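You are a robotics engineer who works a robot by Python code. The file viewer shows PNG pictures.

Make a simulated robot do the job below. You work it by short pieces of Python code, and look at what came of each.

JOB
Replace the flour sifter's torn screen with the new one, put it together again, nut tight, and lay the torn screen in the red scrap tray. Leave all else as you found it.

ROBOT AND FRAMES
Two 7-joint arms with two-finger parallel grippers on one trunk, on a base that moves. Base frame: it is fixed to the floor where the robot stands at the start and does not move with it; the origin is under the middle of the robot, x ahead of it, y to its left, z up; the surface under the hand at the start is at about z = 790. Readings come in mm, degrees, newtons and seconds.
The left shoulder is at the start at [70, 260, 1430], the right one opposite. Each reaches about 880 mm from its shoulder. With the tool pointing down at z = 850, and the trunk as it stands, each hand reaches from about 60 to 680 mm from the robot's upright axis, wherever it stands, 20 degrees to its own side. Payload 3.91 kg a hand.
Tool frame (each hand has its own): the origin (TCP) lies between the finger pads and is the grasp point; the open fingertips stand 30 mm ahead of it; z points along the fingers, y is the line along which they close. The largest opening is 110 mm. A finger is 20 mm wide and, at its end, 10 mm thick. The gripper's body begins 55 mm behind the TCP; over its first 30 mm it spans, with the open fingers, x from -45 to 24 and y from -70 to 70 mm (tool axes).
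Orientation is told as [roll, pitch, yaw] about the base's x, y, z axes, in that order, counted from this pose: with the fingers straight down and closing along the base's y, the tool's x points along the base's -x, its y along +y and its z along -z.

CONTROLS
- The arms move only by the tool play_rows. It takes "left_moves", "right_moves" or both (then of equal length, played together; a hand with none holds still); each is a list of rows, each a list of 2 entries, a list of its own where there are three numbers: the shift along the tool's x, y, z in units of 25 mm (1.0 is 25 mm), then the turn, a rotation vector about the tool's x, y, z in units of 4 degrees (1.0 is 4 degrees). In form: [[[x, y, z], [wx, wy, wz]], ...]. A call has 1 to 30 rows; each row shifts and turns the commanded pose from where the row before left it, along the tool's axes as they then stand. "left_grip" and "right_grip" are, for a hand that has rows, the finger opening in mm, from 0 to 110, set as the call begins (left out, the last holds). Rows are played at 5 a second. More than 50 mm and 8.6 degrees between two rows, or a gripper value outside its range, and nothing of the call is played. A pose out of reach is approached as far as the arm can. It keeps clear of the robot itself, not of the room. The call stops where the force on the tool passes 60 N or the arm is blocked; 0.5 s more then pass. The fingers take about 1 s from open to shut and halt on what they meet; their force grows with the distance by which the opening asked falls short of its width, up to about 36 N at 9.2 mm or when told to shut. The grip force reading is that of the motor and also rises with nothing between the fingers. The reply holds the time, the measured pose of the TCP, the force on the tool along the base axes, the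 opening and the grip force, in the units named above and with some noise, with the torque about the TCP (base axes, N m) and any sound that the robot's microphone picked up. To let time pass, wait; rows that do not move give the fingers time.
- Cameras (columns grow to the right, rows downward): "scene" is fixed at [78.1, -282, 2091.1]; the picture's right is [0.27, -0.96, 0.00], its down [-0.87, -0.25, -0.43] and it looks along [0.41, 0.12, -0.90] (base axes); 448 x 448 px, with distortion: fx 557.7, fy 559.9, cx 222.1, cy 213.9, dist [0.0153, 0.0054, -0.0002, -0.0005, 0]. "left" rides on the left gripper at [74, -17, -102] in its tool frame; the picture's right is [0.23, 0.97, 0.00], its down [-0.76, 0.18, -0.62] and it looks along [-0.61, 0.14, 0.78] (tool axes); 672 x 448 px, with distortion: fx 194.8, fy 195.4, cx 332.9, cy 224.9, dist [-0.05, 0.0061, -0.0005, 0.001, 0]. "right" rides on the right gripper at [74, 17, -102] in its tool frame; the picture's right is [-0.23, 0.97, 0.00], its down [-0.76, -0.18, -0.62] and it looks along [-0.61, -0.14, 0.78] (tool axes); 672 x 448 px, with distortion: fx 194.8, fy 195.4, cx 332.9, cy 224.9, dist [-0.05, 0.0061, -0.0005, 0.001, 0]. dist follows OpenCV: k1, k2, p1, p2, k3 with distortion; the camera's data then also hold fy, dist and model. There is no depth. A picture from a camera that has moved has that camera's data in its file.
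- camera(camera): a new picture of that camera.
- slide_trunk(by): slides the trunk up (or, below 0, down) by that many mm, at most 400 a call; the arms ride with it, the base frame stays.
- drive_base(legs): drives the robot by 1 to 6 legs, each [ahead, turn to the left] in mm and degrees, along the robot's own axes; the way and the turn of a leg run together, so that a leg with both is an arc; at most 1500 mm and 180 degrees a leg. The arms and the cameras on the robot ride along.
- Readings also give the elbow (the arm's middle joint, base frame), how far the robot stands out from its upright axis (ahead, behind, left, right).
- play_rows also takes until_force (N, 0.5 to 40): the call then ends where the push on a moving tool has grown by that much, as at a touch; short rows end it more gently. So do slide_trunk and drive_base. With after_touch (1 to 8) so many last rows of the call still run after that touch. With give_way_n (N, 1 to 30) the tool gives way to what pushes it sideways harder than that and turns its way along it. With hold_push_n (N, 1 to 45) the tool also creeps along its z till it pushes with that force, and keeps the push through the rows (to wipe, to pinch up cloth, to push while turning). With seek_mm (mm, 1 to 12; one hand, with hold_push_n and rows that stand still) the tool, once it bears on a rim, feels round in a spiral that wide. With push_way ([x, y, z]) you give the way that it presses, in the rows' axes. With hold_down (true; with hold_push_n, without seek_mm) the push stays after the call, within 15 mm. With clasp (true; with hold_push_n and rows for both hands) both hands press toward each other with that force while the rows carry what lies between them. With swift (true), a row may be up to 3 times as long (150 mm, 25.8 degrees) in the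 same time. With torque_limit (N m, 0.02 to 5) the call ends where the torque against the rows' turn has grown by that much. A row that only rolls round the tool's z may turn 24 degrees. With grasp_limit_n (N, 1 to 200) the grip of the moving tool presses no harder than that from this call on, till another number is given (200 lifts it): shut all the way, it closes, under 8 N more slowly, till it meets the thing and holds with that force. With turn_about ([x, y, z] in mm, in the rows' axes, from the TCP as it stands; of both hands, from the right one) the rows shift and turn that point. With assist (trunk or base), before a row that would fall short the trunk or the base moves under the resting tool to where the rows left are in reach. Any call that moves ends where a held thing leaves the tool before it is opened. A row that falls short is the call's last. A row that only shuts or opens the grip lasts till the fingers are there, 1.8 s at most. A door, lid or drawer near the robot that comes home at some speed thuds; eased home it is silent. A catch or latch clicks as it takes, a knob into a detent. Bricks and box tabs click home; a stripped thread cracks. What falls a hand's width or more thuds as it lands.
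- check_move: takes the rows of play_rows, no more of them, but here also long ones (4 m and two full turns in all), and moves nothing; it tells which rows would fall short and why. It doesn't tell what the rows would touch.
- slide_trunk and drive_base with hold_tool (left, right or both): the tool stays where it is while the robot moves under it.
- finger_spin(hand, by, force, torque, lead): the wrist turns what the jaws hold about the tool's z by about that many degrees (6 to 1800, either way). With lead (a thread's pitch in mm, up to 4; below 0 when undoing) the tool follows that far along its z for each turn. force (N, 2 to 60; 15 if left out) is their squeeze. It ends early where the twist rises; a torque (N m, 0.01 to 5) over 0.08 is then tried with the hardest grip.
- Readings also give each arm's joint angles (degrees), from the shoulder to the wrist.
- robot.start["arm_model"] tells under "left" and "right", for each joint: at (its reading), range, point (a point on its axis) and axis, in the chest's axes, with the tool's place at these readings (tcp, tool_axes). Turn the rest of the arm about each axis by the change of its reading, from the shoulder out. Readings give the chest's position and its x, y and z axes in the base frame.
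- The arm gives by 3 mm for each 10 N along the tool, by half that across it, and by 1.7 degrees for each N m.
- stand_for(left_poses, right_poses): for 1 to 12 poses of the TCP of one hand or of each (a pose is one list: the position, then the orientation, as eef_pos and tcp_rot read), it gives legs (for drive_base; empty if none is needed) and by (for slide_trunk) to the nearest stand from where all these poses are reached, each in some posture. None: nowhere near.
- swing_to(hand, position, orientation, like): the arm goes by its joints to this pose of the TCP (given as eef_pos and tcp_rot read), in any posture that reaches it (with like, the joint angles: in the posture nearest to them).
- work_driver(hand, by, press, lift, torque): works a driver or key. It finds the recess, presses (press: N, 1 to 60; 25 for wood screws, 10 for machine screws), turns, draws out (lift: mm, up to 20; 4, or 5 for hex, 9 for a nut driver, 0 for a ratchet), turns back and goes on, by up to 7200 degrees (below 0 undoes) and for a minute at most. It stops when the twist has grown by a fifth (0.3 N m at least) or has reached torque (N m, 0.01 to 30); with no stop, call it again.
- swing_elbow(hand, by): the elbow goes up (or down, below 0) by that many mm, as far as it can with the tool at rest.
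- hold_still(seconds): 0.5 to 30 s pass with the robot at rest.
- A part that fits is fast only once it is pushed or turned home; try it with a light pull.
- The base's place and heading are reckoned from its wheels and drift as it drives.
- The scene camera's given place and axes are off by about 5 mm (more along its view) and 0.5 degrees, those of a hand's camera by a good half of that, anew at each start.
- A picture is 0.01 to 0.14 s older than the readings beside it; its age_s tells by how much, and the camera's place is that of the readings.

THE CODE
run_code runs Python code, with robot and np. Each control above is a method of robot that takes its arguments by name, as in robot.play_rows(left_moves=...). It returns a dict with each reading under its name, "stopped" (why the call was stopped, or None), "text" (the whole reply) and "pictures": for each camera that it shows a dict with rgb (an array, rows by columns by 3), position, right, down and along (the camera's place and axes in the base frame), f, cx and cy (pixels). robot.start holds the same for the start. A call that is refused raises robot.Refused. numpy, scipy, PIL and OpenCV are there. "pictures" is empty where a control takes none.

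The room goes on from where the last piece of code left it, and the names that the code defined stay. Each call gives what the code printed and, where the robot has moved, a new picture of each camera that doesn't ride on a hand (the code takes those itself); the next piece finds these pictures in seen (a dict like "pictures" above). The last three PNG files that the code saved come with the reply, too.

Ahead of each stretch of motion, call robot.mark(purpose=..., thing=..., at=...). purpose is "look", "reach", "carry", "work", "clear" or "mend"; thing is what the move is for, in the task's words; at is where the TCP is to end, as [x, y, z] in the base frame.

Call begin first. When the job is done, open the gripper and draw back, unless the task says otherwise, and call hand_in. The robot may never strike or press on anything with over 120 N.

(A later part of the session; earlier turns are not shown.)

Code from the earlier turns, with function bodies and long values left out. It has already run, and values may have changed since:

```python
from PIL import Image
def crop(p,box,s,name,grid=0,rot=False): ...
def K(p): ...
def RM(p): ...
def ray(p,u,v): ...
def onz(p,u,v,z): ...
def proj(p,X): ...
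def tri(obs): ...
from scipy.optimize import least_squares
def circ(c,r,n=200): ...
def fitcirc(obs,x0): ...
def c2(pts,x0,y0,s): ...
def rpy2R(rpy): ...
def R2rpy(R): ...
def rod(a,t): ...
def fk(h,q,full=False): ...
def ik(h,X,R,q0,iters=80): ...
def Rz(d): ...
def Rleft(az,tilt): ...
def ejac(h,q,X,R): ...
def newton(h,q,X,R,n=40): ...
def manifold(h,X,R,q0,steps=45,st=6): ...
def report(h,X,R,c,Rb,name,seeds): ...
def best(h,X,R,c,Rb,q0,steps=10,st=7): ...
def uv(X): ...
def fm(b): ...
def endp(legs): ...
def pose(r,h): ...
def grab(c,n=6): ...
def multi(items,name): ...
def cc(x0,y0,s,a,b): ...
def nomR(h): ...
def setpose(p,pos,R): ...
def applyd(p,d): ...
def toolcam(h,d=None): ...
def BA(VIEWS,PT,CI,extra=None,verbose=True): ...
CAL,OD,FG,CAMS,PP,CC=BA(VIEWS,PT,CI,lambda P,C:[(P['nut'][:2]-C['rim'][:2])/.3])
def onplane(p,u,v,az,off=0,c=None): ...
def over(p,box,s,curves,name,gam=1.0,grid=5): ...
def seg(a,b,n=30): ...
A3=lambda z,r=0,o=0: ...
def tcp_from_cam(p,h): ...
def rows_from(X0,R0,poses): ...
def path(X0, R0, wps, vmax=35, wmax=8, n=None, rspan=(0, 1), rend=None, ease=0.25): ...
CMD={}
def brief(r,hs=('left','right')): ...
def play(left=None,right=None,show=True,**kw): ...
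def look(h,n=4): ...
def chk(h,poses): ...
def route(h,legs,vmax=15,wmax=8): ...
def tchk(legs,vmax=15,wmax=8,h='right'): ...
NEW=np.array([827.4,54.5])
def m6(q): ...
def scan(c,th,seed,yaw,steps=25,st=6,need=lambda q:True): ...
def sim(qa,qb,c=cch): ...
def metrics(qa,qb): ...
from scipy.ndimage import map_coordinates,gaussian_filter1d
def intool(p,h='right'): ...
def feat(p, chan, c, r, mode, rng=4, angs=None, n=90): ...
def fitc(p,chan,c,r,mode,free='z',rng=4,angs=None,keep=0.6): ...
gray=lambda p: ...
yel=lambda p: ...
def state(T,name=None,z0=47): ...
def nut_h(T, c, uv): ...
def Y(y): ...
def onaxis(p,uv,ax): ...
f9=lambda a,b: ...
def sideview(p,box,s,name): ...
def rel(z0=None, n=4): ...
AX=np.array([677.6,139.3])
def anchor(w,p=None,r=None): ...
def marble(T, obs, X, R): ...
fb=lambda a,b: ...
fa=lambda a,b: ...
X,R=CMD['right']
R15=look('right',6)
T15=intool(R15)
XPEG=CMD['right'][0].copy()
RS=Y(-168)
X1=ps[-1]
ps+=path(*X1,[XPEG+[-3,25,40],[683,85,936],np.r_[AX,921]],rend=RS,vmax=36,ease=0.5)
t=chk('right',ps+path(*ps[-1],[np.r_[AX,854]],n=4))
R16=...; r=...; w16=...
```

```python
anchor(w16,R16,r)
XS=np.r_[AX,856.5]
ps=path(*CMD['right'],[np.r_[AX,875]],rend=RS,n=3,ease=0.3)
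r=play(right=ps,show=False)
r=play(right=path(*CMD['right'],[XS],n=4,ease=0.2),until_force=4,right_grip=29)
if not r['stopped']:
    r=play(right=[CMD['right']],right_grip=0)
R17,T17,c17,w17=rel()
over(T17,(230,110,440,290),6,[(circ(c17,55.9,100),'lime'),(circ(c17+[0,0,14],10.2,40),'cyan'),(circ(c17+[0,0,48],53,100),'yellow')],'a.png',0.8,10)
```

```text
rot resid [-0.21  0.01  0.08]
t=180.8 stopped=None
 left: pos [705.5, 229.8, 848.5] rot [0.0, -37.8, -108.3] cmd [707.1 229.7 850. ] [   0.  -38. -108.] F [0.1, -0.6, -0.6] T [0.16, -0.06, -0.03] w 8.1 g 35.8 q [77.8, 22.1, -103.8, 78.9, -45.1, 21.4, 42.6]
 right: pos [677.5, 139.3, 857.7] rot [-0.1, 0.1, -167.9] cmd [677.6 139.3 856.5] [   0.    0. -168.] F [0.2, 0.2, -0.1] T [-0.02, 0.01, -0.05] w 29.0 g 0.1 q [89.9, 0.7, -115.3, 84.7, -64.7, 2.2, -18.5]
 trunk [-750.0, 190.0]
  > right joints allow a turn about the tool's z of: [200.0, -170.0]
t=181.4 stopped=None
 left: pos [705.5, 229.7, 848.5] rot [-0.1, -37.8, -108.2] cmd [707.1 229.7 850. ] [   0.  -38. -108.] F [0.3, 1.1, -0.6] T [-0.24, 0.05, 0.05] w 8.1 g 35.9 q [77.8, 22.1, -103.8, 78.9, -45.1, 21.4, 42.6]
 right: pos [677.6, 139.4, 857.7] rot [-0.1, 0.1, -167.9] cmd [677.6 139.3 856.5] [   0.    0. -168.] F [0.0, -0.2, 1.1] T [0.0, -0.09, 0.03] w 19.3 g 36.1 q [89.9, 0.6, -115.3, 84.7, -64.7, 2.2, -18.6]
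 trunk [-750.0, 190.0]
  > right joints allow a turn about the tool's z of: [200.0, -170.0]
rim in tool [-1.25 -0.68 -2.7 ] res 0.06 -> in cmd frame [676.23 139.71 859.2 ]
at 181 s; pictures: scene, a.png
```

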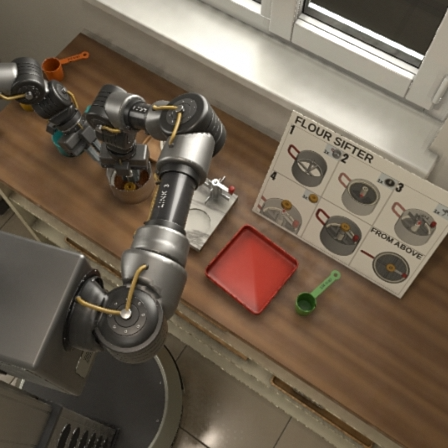

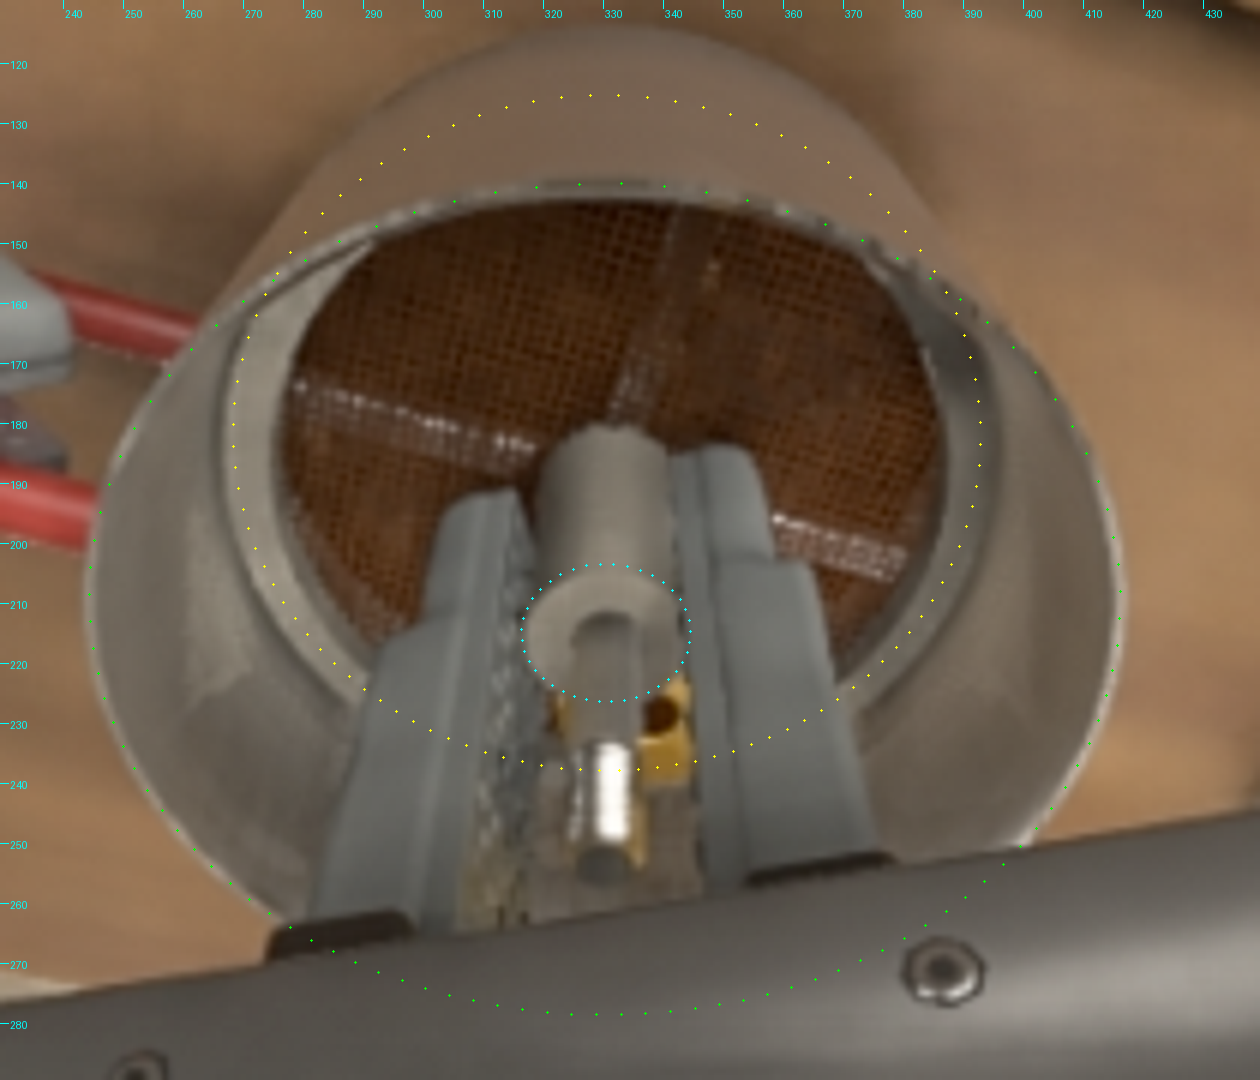

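```python
X0=CMD['right'][0].copy()
robot.mark(purpose='carry',thing='torn screen',at=[535,-215,840])
r=play(right=path(*CMD['right'],[X0+[0,0,88]],n=11,ease=0.3),until_force=8)
R18,T18,c18,w18=rel()
over(T18,(230,90,440,290),6,[(circ(c18,55.9,100),'lime')],'a.png',0.8,10)
crop(R18,(0,0,672,448),2,'b.png',50)
Sx=setpose(grab('scene'),CAMS['S']['position'],RM(CAMS['S']));crop(Sx,(90,120,310,320),6,'c.png',10)
```

```text
t=185.4 stopped=None
 left: pos [705.5, 229.7, 848.5] rot [0.0, -37.8, -108.2] cmd [707.1 229.7 850. ] [   0.  -38. -108.] F [0.0, -0.4, 0.7] T [0.09, 0.02, 0.03] w 8.1 g 36.2 q [77.8, 22.2, -103.8, 79.0, -45.1, 21.4, 42.6]
 right: pos [677.6, 138.6, 945.7] rot [-0.1, 0.1, -167.9] cmd [677.6 139.3 944.5] [   0.    0. -168.] F [-0.4, 0.0, -1.1] T [0.0, -0.01, -0.01] w 19.3 g 36.0 q [99.2, 2.5, -110.3, 91.3, -69.8, 8.7, -14.4]
 trunk [-750.0, 190.0]
  > right joints allow a turn about the tool's z of: [190.0, -170.0]
rim in tool [-0.95 -0.75 84.98] res 0.23 -> in cmd frame [676.52 139.84 859.52]
at 185 s; pictures: scene, a.png, b.png, c.png
```

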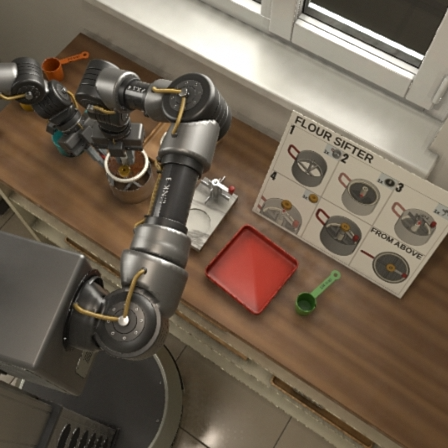

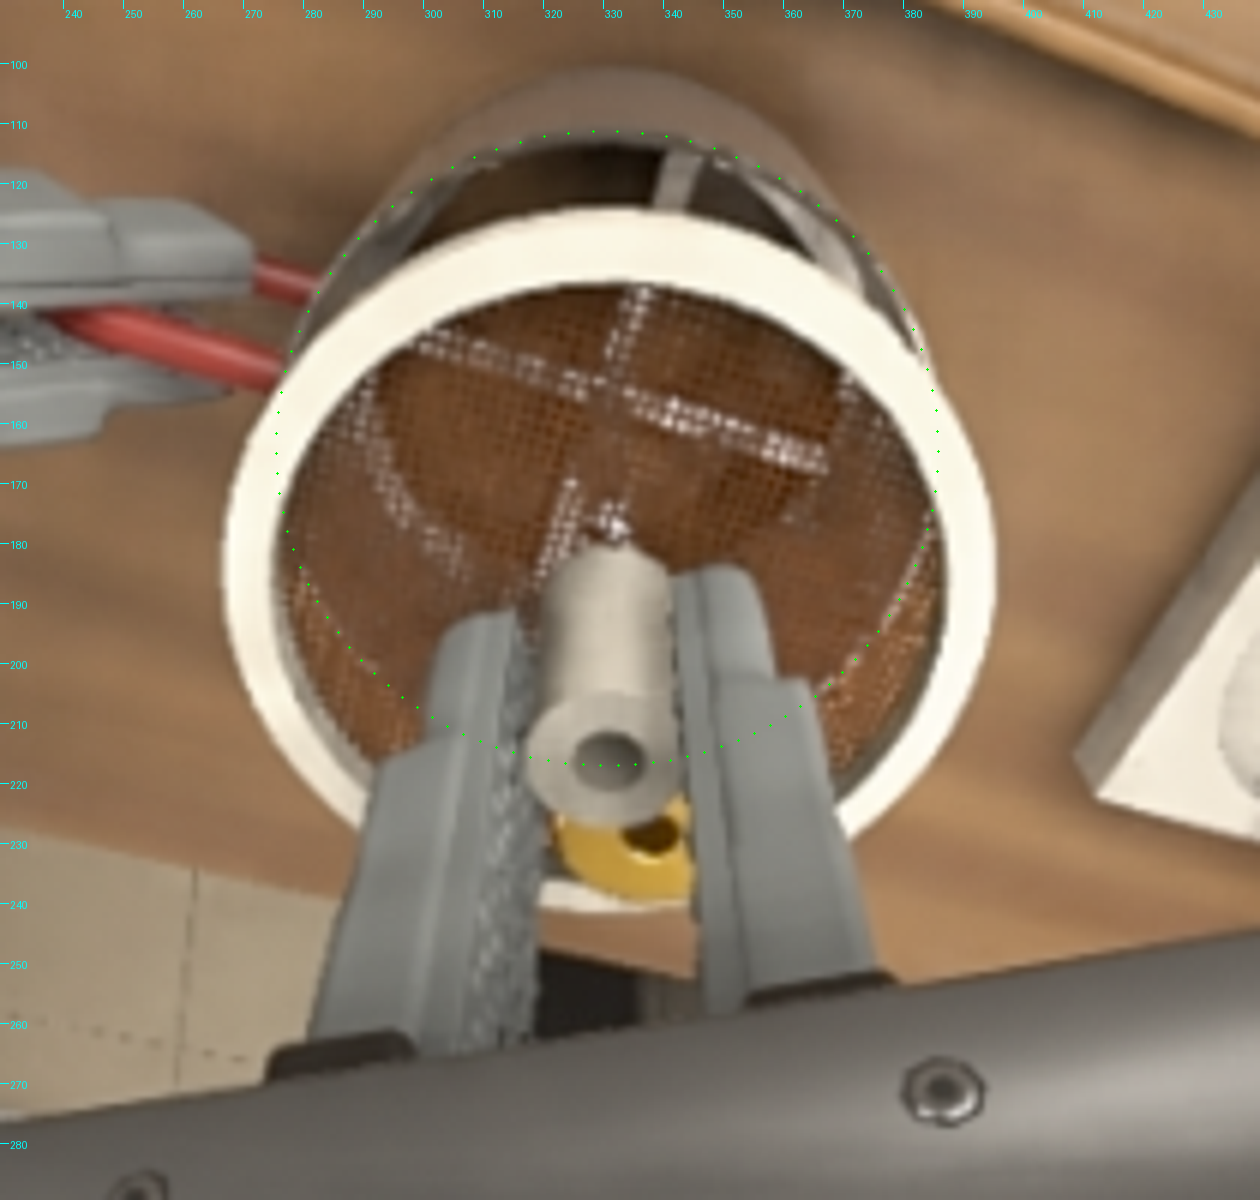

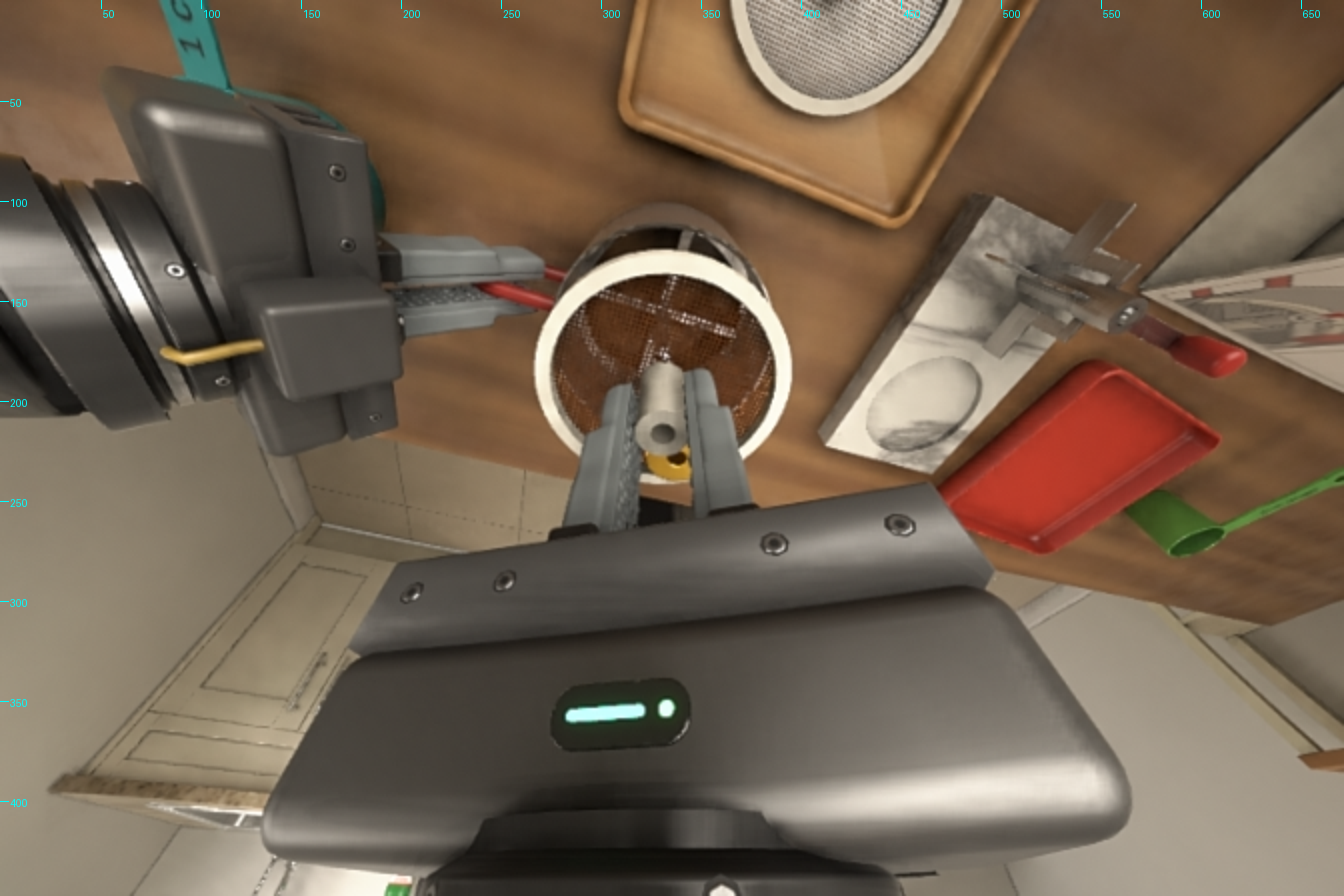

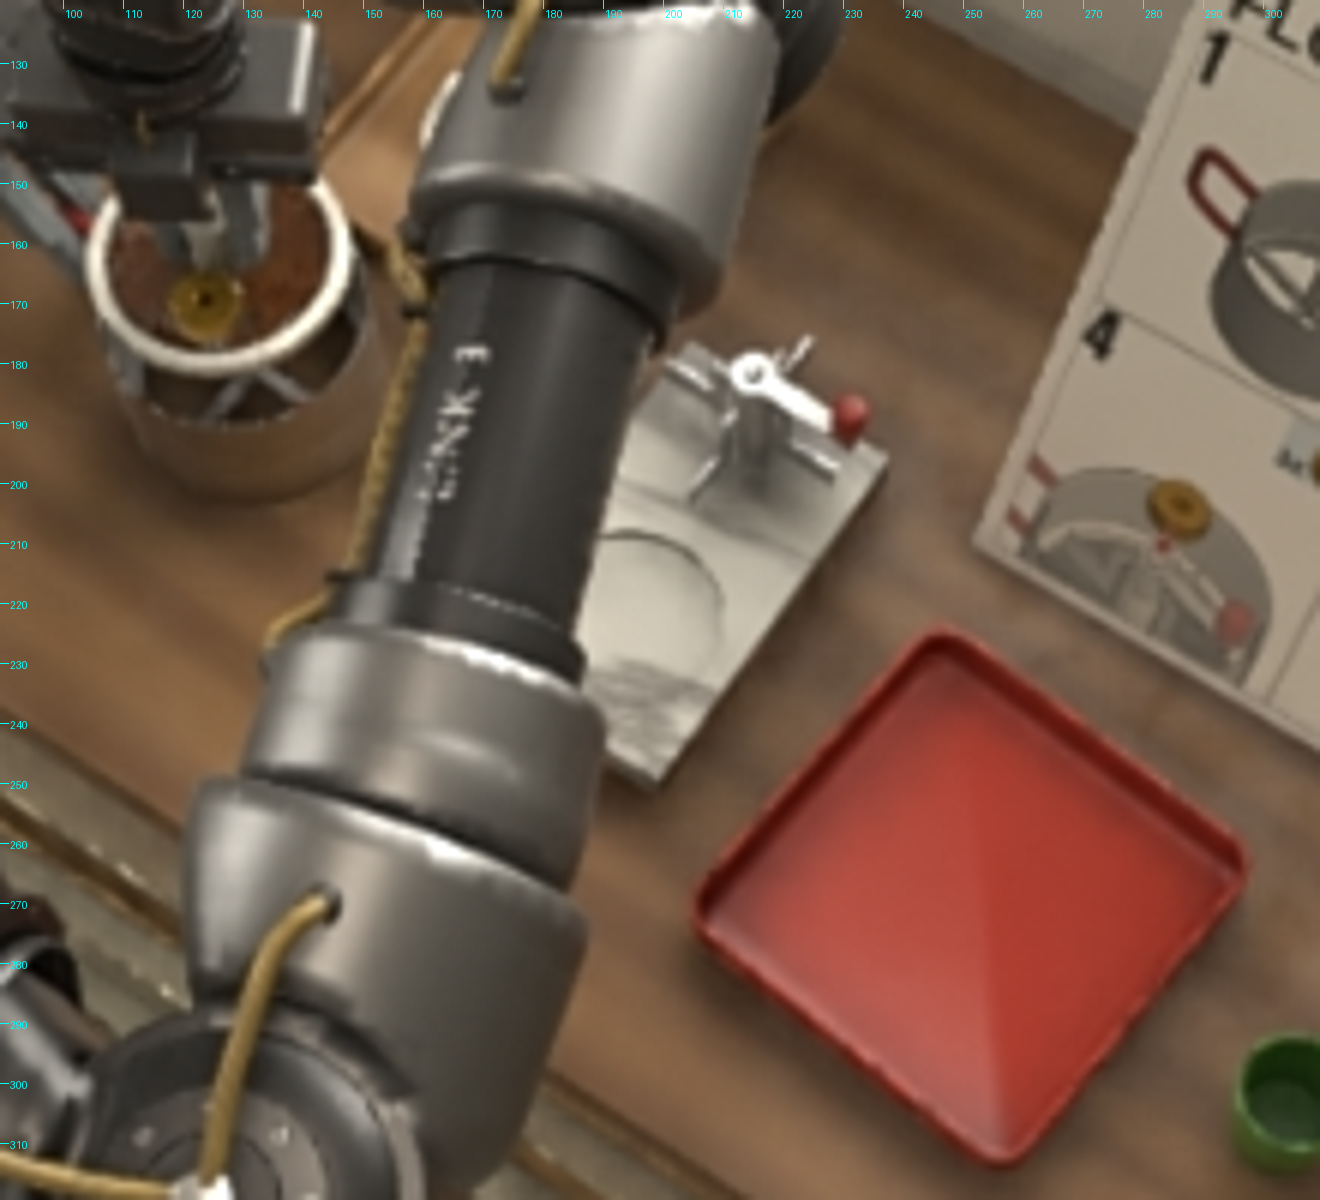

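```python
cs=[onz(Sx,u,v,810) for u,v in [(246.5,222.5),(299.5,263.5),(256.5,315.5),(202.5,272)]];print(cs,np.mean(cs,0))
print('old screen rim outer',fitc(T18,gray(T18),[-1,-0.6,41.5],53,'out_dark',free='r',rng=3,angs=np.r_[np.arange(-125,-55,4),np.arange(55,125,4)],keep=0.9))
print('old screen rim inner',fitc(T18,gray(T18),[-1,-0.6,41.5],47,'out_bright',free='r',rng=3,angs=np.arange(-70,70,4),keep=0.9))
TC=np.mean(cs,0)[:2]+[-0.9,1.3]
robot.mark(purpose='carry',thing='torn screen',at=[float(TC[0]),float(TC[1]),841])
ps=path(*CMD['right'],[[650,85,947],[585,-55,932],np.r_[TC+[9,28],885],np.r_[TC,853]],vmax=36,ease=0.85)
t=chk('right',ps+[(np.r_[TC,838],RS)]);print(len(ps),t)
if t.startswith('every'):
    r=play(right=ps)
    R19=look('right');crop(R19,(130,30,530,300),3,'a.png',20)
```

```text
[array([ 642.48, -180.37,  810.  ]), array([ 571.42, -331.46,  810.  ]), array([ 419.39, -261.8 ,  810.  ]), array([ 487.89, -110.58,  810.  ])] [ 530.29 -221.05  810.  ]
old screen rim outer (array([-2.12, -0.53, 41.5 ]), np.float64(53.84064471155537), 0.08262613534356689, 32)
old screen rim inner (array([-2.02, -0.53, 41.5 ]), np.float64(47.36639230815889), 0.05955004255928742, 31)
18 every row is in reach
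t=189.4 stopped=None
 left: pos [705.5, 229.6, 848.5] rot [0.0, -37.8, -108.3] cmd [707.1 229.7 850. ] [   0.  -38. -108.] F [0.5, 0.5, 1.2] T [0.13, -0.1, 0.02] w 8.1 g 35.6 q [77.3, 21.9, -104.1, 78.3, -44.7, 21.4, 42.1]
 right: pos [529.0, -219.5, 852.3] rot [-0.1, 0.1, -168.0] cmd [ 529.4 -219.8  853. ] [   0.    0. -168.] F [-0.5, -0.4, -1.0] T [0.0, 0.0, 0.01] w 19.3 g 36.0 q [91.1, 61.2, -122.9, 123.9, -62.3, -16.7, -44.7]
 trunk [-750.0, 190.0]
  > right joints allow a turn about the tool's z of: [210.0, -130.0]
at 189 s; pictures: scene, a.png
```

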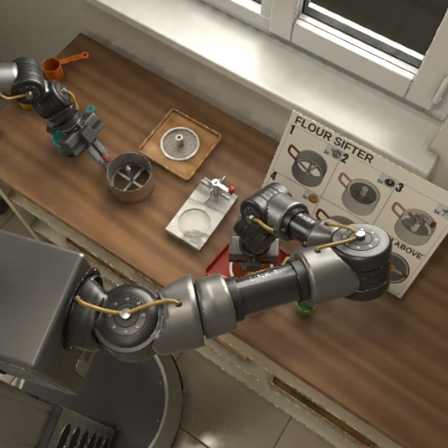

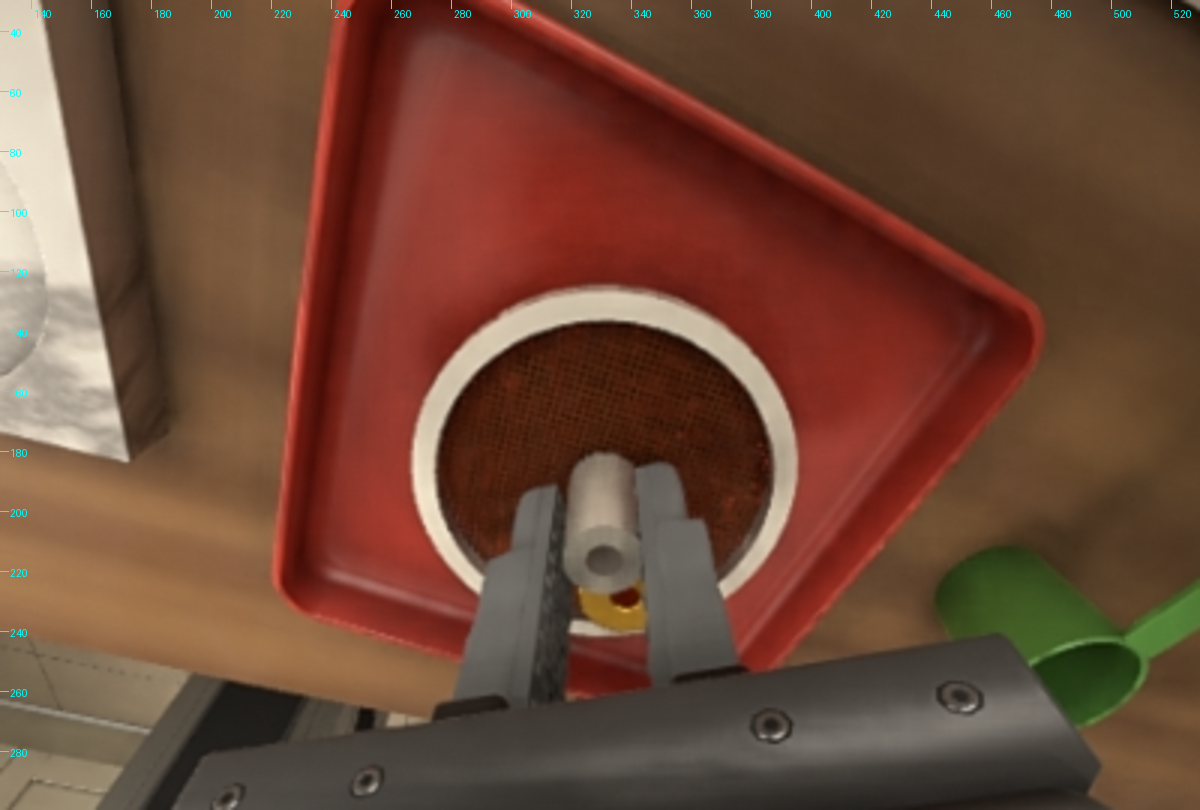

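```python
X,R=CMD['right']
r=play(right=[(X-[0,0,d],R) for d in (4,7,9.5,11.5,13,14.5,16,17.5,19)],until_force=3)
if r['stopped'] and 836<r['right_eef_pos'][2]<846:
    XTRAY=CMD['right'][0].copy()
    robot.mark(purpose='clear',thing='torn screen',at=[float(v) for v in XTRAY+[0,0,35]])
    r=play(right=[(CMD['right'][0],RS)],right_grip=36,show=False)
    r=play(right=path(*CMD['right'],[XTRAY+[0,0,34]],n=3,ease=0.3))
    R20=look('right',6);T20=intool(R20);crop(R20,(240,100,420,250),7,'a.png',10)
```

```text
t=191.5 stopped=stopped in row 8 (right hand): the force on the tool changed by as much as was asked; the commanded pose now lies on the row's line, as far along as the tool got
 left: pos [705.4, 229.6, 848.5] rot [0.0, -37.8, -108.2] cmd [707.1 229.7 850. ] [   0.  -38. -108.] F [0.5, -0.4, 0.1] T [0.12, 0.04, -0.01] w 8.1 g 35.9 q [77.3, 21.9, -104.1, 78.3, -44.7, 21.4, 42.2]
 right: pos [529.2, -219.1, 837.6] rot [-0.1, 0.1, -167.9] cmd [ 529.2 -219.1  837.6] [  -0.1    0.1 -167.9] F [-0.3, 0.4, 1.1] T [-0.05, -0.06, -0.01] w 19.3 g 35.5 q [88.7, 60.6, -122.9, 122.2, -60.5, -17.8, -46.1]
 trunk [-752.0, 188.0]
  > right joints allow a turn about the tool's z of: [220.0, -120.0]
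  > stopped in row 8 (right hand): the force on the tool changed by as much as was asked; the commanded pose now lies on the row's line, as far along as the tool got
t=193.1 stopped=None
 left: pos [705.4, 229.6, 848.5] rot [0.0, -37.8, -108.2] cmd [707.1 229.7 850. ] [   0.  -38. -108.] F [0.8, 0.4, 0.2] T [-0.16, 0.01, 0.05] w 8.1 g 36.9 q [77.3, 21.9, -104.1, 78.3, -44.7, 21.4, 42.2]
 right: pos [529.4, -221.5, 871.9] rot [-0.1, 0.1, -167.9] cmd [ 529.2 -219.1  871.6] [   0.    0. -168.] F [0.6, -0.5, 0.0] T [-0.01, -0.04, -0.03] w 36.1 g 0.1 q [93.4, 62.3, -121.4, 126.0, -65.4, -14.9, -43.1]
 trunk [-752.0, 188.0]
  > right joints allow a turn about the tool's z of: [210.0, -130.0]
at 193 s; pictures: scene, a.png
```

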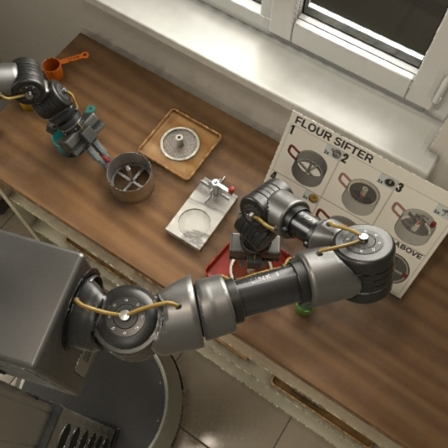

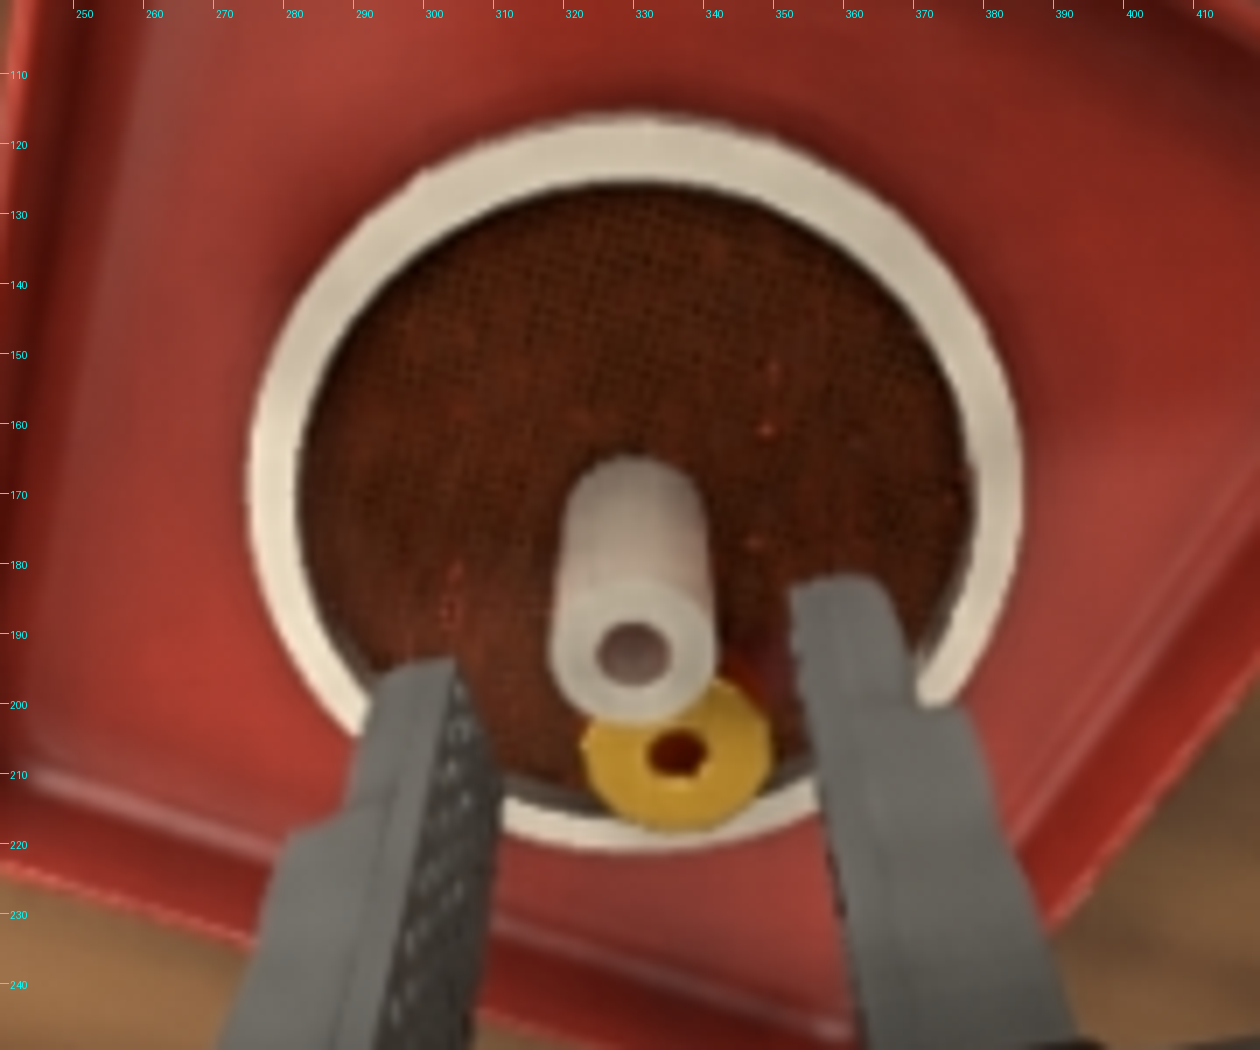

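```python
NW=NEW+[-0.9,1.3]
robot.mark(purpose='reach',thing='new screen',at=[float(NW[0]),float(NW[1]),841])
ps=path(*CMD['right'],[[560,-185,915],[680,-70,948],[795,28,920],np.r_[NW,882]],vmax=42,ease=0.6,rend=RS)
t=chk('right',ps+path(*ps[-1],[np.r_[NW,840]],n=3));print(len(ps),t)
if t.startswith('every'):
    r=play(right=ps,right_grip=34)
    R21=look('right',6);T21=intool(R21);crop(R21,(240,90,420,250),7,'a.png',10)
    a=fitc(T21,gray(T21),[0,0,83],53.5,'out_dark',free='z',rng=5,angs=np.r_[np.arange(-135,-55,4),np.arange(55,135,4),np.arange(165,196,4)],keep=0.9);print(a)
    print('old in tray',fitc(T20,gray(T20),[-1,0,74],53.5,'out_dark',free='z',rng=5,angs=np.r_[np.arange(-125,-55,4),np.arange(55,125,4),np.arange(175,196,4)],keep=0.9))
```

```text
15 every row is in reach
t=196.9 stopped=None
 left: pos [705.5, 229.8, 848.5] rot [0.0, -37.8, -108.3] cmd [707.1 229.7 850. ] [   0.  -38. -108.] F [-0.5, 1.1, 0.3] T [0.09, -0.02, -0.03] w 8.1 g 35.9 q [77.2, 21.8, -104.2, 78.1, -44.6, 21.5, 42.0]
 right: pos [826.2, 54.6, 882.5] rot [-0.1, 0.0, -168.1] cmd [826.5  55.8 882. ] [   0.    0. -168.] F [0.0, 0.0, -0.5] T [0.01, 0.0, -0.01] w 34.0 g 0.1 q [88.7, -3.3, -123.1, 41.2, -65.8, 23.4, -53.0]
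 trunk [-752.0, 188.0]
  > right joints allow a turn about the tool's z of: [260.0, -140.0]
(array([-1.63, -2.32, 84.03]), 53.5, 0.10144639120698429, 43)
old in tray (array([-0.64, -1.17, 73.59]), 53.5, 0.1072924216752682, 37)
at 197 s; pictures: scene, a.png
```

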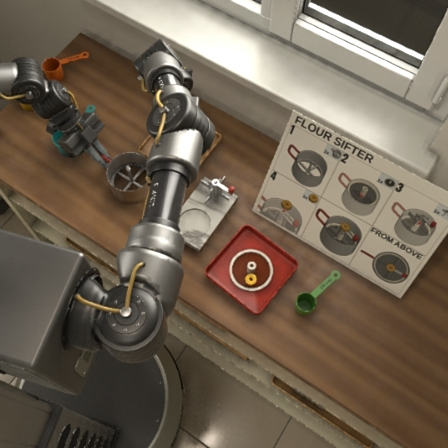

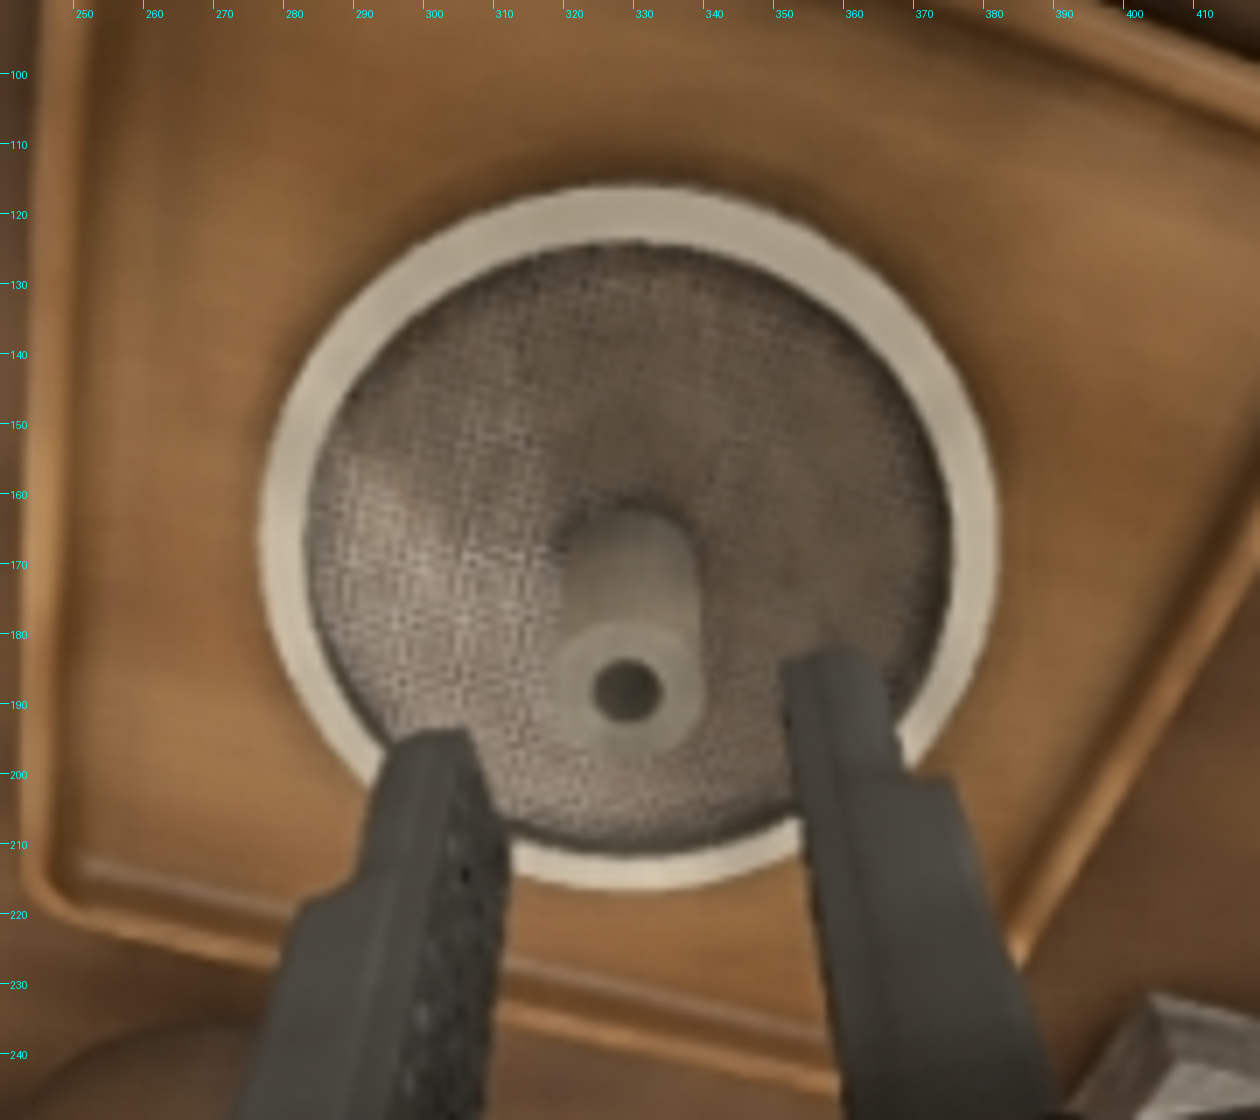

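```python
X,R=CMD['right'];XG=X+R@np.array([-0.9,-1.8,44.3])
r=play(right=path(X,R,[XG+[0,0,22],XG],n=5,ease=0.7),right_grip=30,show=False)
print(r['stopped'],r['right_ft_force'],r['right_eef_pos'])
if not r['stopped']:
    r=play(right=[CMD['right']],right_grip=0)
R22=look('right',6);T22=intool(R22)
AN=np.r_[np.arange(-125,-55,3),np.arange(55,125,3)]
def scr(T):
    o=fitc(T,gray(T),[-1,-0.6,40],53.5,'out_dark',free='z',rng=4,angs=np.r_[AN,np.arange(172,190,2)],keep=0.9)
    i=fitc(T,gray(T),o[0],47.2,'out_bright',free='r',rng=2,angs=np.arange(-70,70,4),keep=0.9)
    b=fitc(T,gray(T),[o[0][0],o[0][1],o[0][2]-29.5],4,'out_bright',free='r',rng=2,n=0,keep=0.9) if False else fitc(T,gray(T),[o[0][0],o[0][1],10.5],4,'out_bright',free='r',rng=2,keep=0.9)
    print(o,i,b);return o[0],b[0]
print('old');so=scr(T18);print('new');sn=scr(T22)
a=over(T18,(255,110,410,250),4,[],'/tmp/t.jpg',0.8,10);b=over(T22,(255,110,410,250),4,[],'/tmp/t.jpg',0.8,10)
o=Image.new('RGB',(a.width*2,a.height));o.paste(a,(0,0));o.paste(b,(a.width,0));o.save('a.png')
```

```text
None [-0.2, -0.7, 0.1] [825.7, 55.8, 838.9]
t=199.2 stopped=None
 left: pos [705.5, 229.8, 848.5] rot [0.0, -37.8, -108.3] cmd [707.1 229.7 850. ] [   0.  -38. -108.] F [0.2, 0.7, 0.7] T [0.08, 0.05, -0.04] w 8.1 g 35.9 q [77.2, 21.8, -104.2, 78.1, -44.6, 21.4, 42.0]
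 right: pos [825.8, 56.1, 838.4] rot [-0.1, 0.0, -168.1] cmd [825.2  57.4 837.7] [   0.    0. -168.] F [-0.5, -1.0, 0.8] T [-0.02, 0.02, -0.01] w 19.1 g 36.1 q [83.5, -6.2, -127.0, 33.9, -62.2, 25.2, -54.3]
 trunk [-752.0, 188.0]
  > right joints allow a turn about the tool's z of: [240.0, -140.0]
old
(array([-1.62, -0.41, 40.54]), 53.5, 0.08082850266238495, 51) (array([-1.5 , -0.4 , 40.54]), np.float64(47.06056586700422), 0.065126731798415, 31) (array([-1.68, -0.42, 10.5 ]), np.float64(4.483164223230384), 0.06275620209371269, 81)
new
(array([-0.9 , -0.42, 39.4 ]), 53.5, 0.08119045765012345, 51) (array([-0.99, -0.45, 39.4 ]), np.float64(47.23290792203493), 0.02565762910253966, 31) (array([-1.95, -0.74, 10.5 ]), np.float64(4.49325505525445), 0.08755320348496642, 81)
at 199 s; pictures: scene, a.png
```

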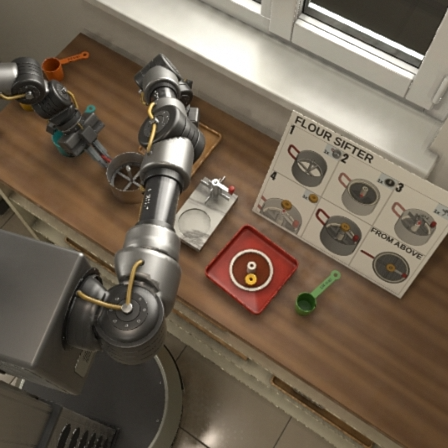

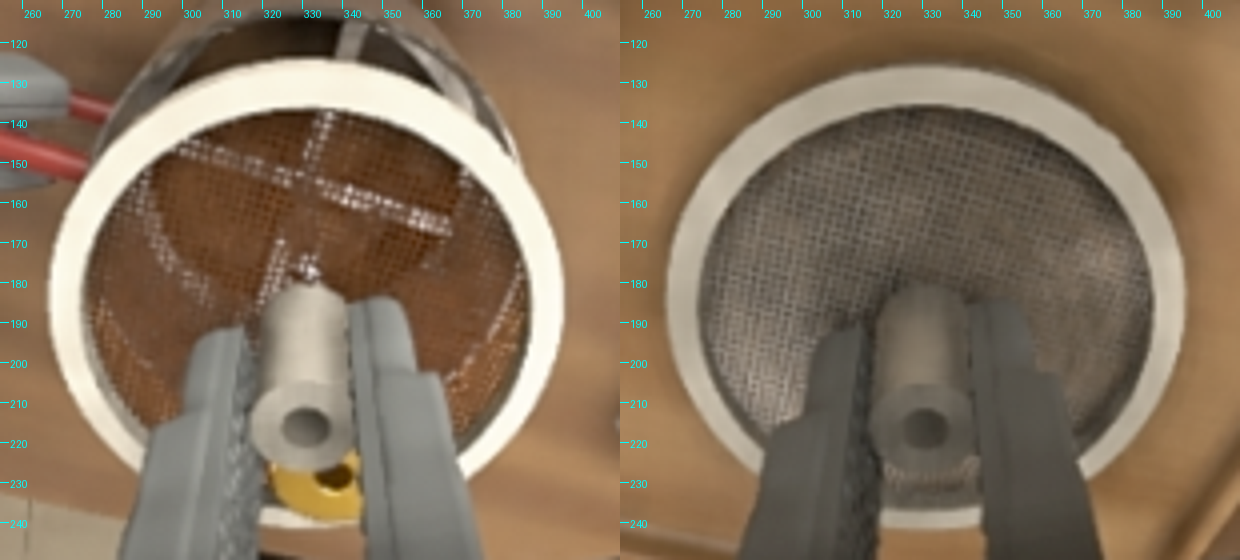

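```python
X,R=CMD['right']
robot.mark(purpose='carry',thing='new screen',at=[float(AX[0]),float(AX[1]),856])
ps=path(X,R,[X+[0,0,22],[805,68,915],[745,103,942],np.r_[AX+[-0.3,0],938]],vmax=32,ease=0.7,rend=RS)
t=chk('right',ps);print(len(ps),t,[p[0].round() for p in ps])
if t.startswith('every'):
    r=play(right=ps)
    R23=look('right',6);T23=intool(R23);sn=scr(T23)
    over(T23,(250,85,415,250),7,[],'a.png',0.8,10)
```

```text
11 every row is in reach [array([825.,  57., 848.]), array([825.,  57., 863.]), array([820.,  60., 886.]), array([809.,  66., 910.]), array([793.,  75., 925.]), array([767.,  90., 938.]), array([742., 105., 942.]), array([720., 117., 942.]), array([701., 127., 941.]), array([686., 135., 939.]), array([677., 139., 938.])]
t=201.8 stopped=None
 left: pos [705.5, 229.9, 848.5] rot [0.0, -37.8, -108.2] cmd [707.1 229.7 850. ] [   0.  -38. -108.] F [0.4, 0.4, 1.3] T [0.11, -0.03, 0.05] w 8.1 g 35.9 q [77.0, 21.7, -104.2, 77.8, -44.5, 21.4, 41.9]
 right: pos [677.8, 139.2, 938.8] rot [-0.1, 0.0, -168.1] cmd [677.3 139.3 938. ] [   0.    0. -168.] F [-0.4, -0.7, -0.7] T [0.01, 0.02, 0.02] w 19.1 g 36.2 q [96.9, 2.5, -110.0, 90.2, -70.2, 6.8, -15.2]
 trunk [-752.0, 188.0]
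  > right joints allow a turn about the tool's z of: [190.0, -170.0]
(array([-0.83, -0.4 , 39.26]), 53.5, 0.09989015404345025, 51) (array([-1.05, -0.45, 39.26]), np.float64(47.27973645487208), 0.06531852133475269, 31) (array([-1.98, -0.73, 10.5 ]), np.float64(4.527199962253738), 0.06572656510455044, 81)
at 202 s; pictures: scene, a.png
```

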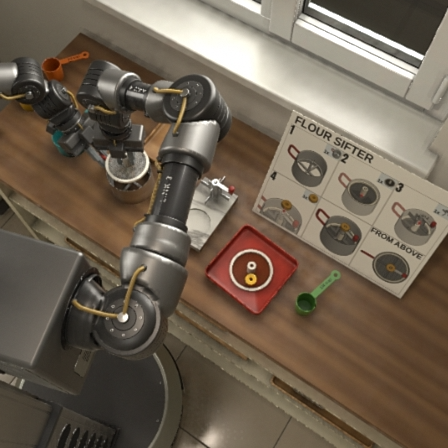

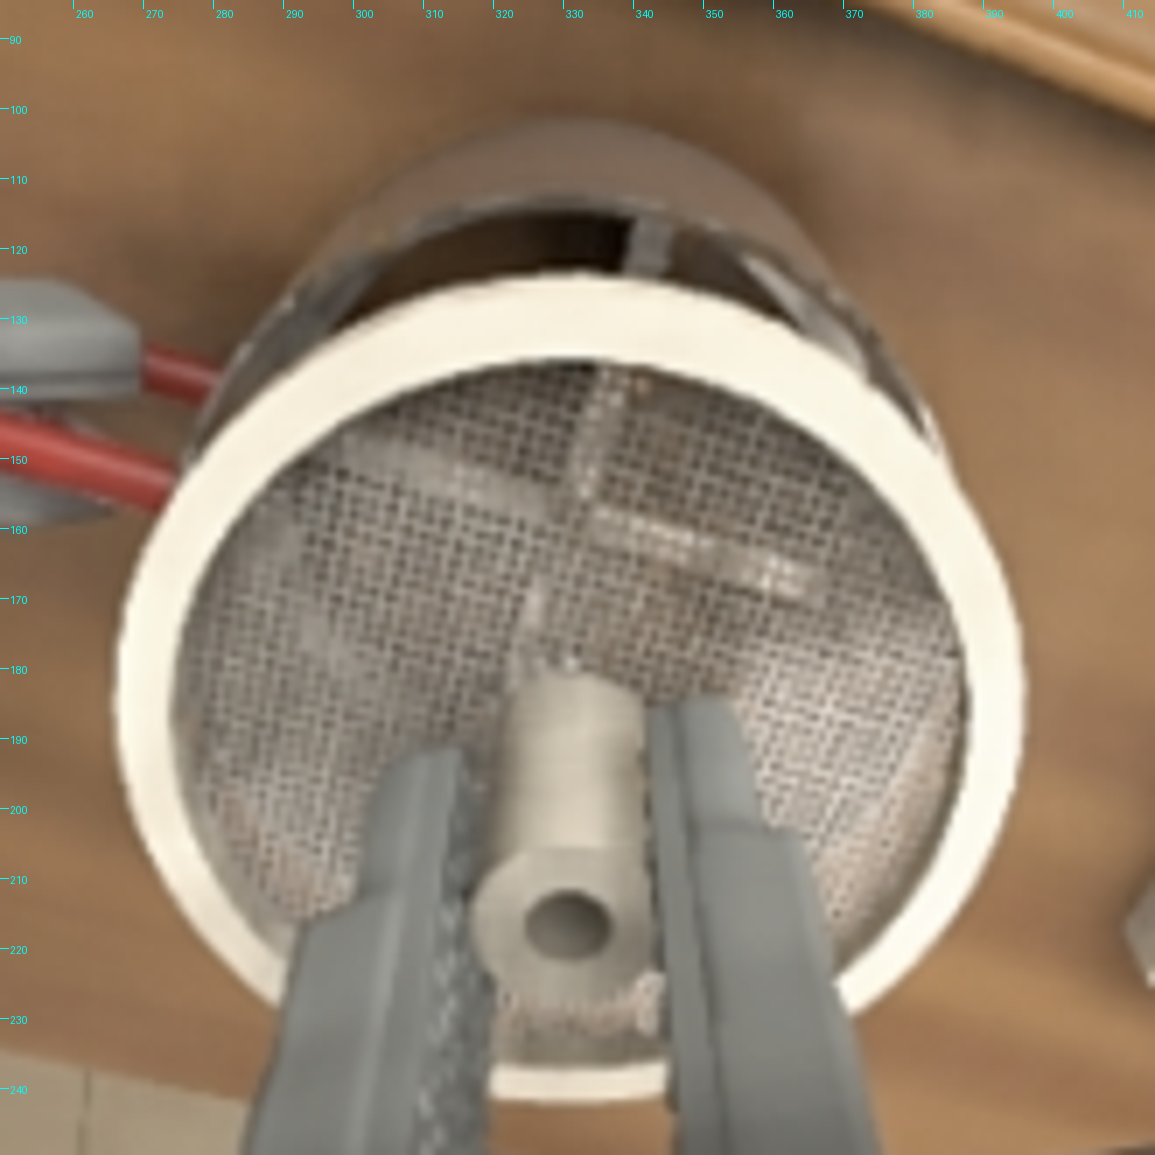

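```python
def fit_xy(T,chan,c,r,mode,angs,rng=3):
    c=np.array(c,float)
    for it in range(3):
        pts,st=feat(T,chan,c,r,mode,rng if it==0 else 1.5,angs);pts=pts[st>max(1e-9,np.quantile(st,0.15))]
        X=np.array([onz(T,u,v,c[2]) for u,v in pts])
        s=least_squares(lambda x:np.hypot(X[:,0]-x[0],X[:,1]-x[1])-r,c[:2],loss='cauchy',f_scale=0.3);c[:2]=s.x
    return c,round(float(np.median(np.abs(s.fun))),2)
import cv2
def track(Ta,Tb,pts,dz,half=9):
    # pts: (u,v,tool z in a); gives the shift of the surroundings in the tool's x,y from a to b
    out=[]
    ga=gaussian_filter1d(gaussian_filter1d(gray(Ta),.6,0),.6,1);gb=gaussian_filter1d(gaussian_filter1d(gray(Tb),.6,0),.6,1)
    for u,v,z in pts:
        uu,vv=np.meshgrid(np.arange(u-half,u+half+1),np.arange(v-half,v+half+1));uu=uu.ravel();vv=vv.ravel()
        X=np.array([onz(Ta,a,b,z) for a,b in zip(uu,vv)]);A=map_coordinates(ga,[vv,uu],order=1);A=(A-A.mean())/A.std()
        def f(d):
            q=proj(Tb,X+[d[0],d[1],dz]);B=map_coordinates(gb,[q[:,1],q[:,0]],order=1);return (B-B.mean())/B.std()-A
        s=min((least_squares(f,[a,b],diff_step=None,x_scale=1) for a in (-2.01,0.01,2.01) for b in (-2.01,0.01,2.01)),key=lambda s:s.cost)
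        out.append(np.r_[s.x,np.sqrt((s.fun**2).mean())])
    return np.array(out)
z18=c18[2]
pts=[(268,136,z18+30),(262,153,z18+20),(342,116,z18+52),(330,108,z18+30),(415,219,z18+51),(447,110,z18+58),(312,52,z18+58),(497,100,z18+51),(226,123,z18+10)]
for dz in (-6.2,-6.9,-7.6): print(dz,'\n',track(T18,T23,pts,dz))
for T,z in ((T18,z18),(T23,z18-6.9)):
    print('inner',fit_xy(T,gray(T),[-1,-0.6,z],54.8,'out_bright',np.arange(-22,8,2)),'side',fit_xy(T,gray(T),[-1,-0.6,z],56.8,'out_bright',np.r_[np.arange(-70,-35,2),np.arange(35,70,2),np.arange(-10,10,2)]))
```

```text
-6.2 
 [[ 0.   -0.83  0.19]
 [-0.39 -0.66  0.35]
 [ 1.37  0.03  0.42]
 [-0.13 -0.46  0.11]
 [ 0.21  0.12  0.08]
 [ 0.61 -0.41  0.12]
 [ 0.1  -0.66  0.14]
 [ 0.62 -0.11  0.14]
 [-0.19 -1.84  0.1 ]]
-6.9 
 [[ 0.13 -0.58  0.19]
 [-0.21 -0.4   0.35]
 [ 1.51  0.03  0.43]
 [-0.03 -0.44  0.11]
 [ 0.84 -0.12  0.08]
 [ 0.79 -0.76  0.12]
 [ 0.05 -0.61  0.15]
 [ 0.78 -0.62  0.14]
 [-0.14 -1.45  0.1 ]]
-7.6 
 [[ 0.26 -0.34  0.19]
 [-0.03 -0.13  0.35]
 [ 1.64  0.03  0.43]
 [ 0.07 -0.43  0.11]
 [ 1.47 -0.36  0.08]
 [ 0.96 -1.11  0.12]
 [-0.01 -0.55  0.15]
 [ 0.95 -1.13  0.13]
 [-0.08 -1.06  0.1 ]]
inner (array([-1.27,  0.91, 84.98]), 0.12) side (array([-2.87, -0.4 , 84.98]), 0.32)
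inner (array([-1.06, -0.16, 78.08]), 0.32) side (array([-2.87, -0.9 , 78.08]), 0.4)
at 202 s; pictures: none, as the robot has not moved
```

```python
X,R=CMD['right'];X1=X+R@np.array([0,-0.7,0])
ds=[3,6,8,10,13,17,22,27,31,35,40,46,53,60,66,72,76,79,81,83,85,87]
r=play(right=[(X1-[0,0,d],R) for d in ds],until_force=6)
R24=look('right',6);T24=intool(R24)
over(T24,(230,100,440,290),6,[],'a.png',0.8,10)
```

```text
t=207.1 stopped=stopped in row 22 (right hand): the force on the tool changed by as much as was asked; the commanded pose now lies on the row's line, as far along as the tool got
 left: pos [705.6, 229.9, 848.5] rot [-0.1, -37.9, -108.2] cmd [707.1 229.7 850. ] [   0.  -38. -108.] F [0.1, 0.0, 1.6] T [0.08, 0.0, -0.02] w 8.1 g 36.4 q [77.4, 21.9, -104.0, 78.3, -44.8, 21.5, 42.2]
 right: pos [677.7, 140.3, 857.1] rot [-0.1, 0.0, -168.1] cmd [677.7 140.3 857.1] [  -0.1    0.  -168.1] F [-0.7, 0.1, -0.5] T [0.03, 0.0, -0.03] w 19.1 g 36.0 q [89.4, 0.3, -115.9, 84.1, -64.1, 2.0, -18.5]
 trunk [-751.0, 189.0]
  > right joints allow a turn about the tool's z of: [200.0, -170.0]
  > stopped in row 22 (right hand): the force on the tool changed by as much as was asked; the commanded pose now lies on the row's line, as far along as the tool got
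at 207 s; pictures: scene, a.png
```

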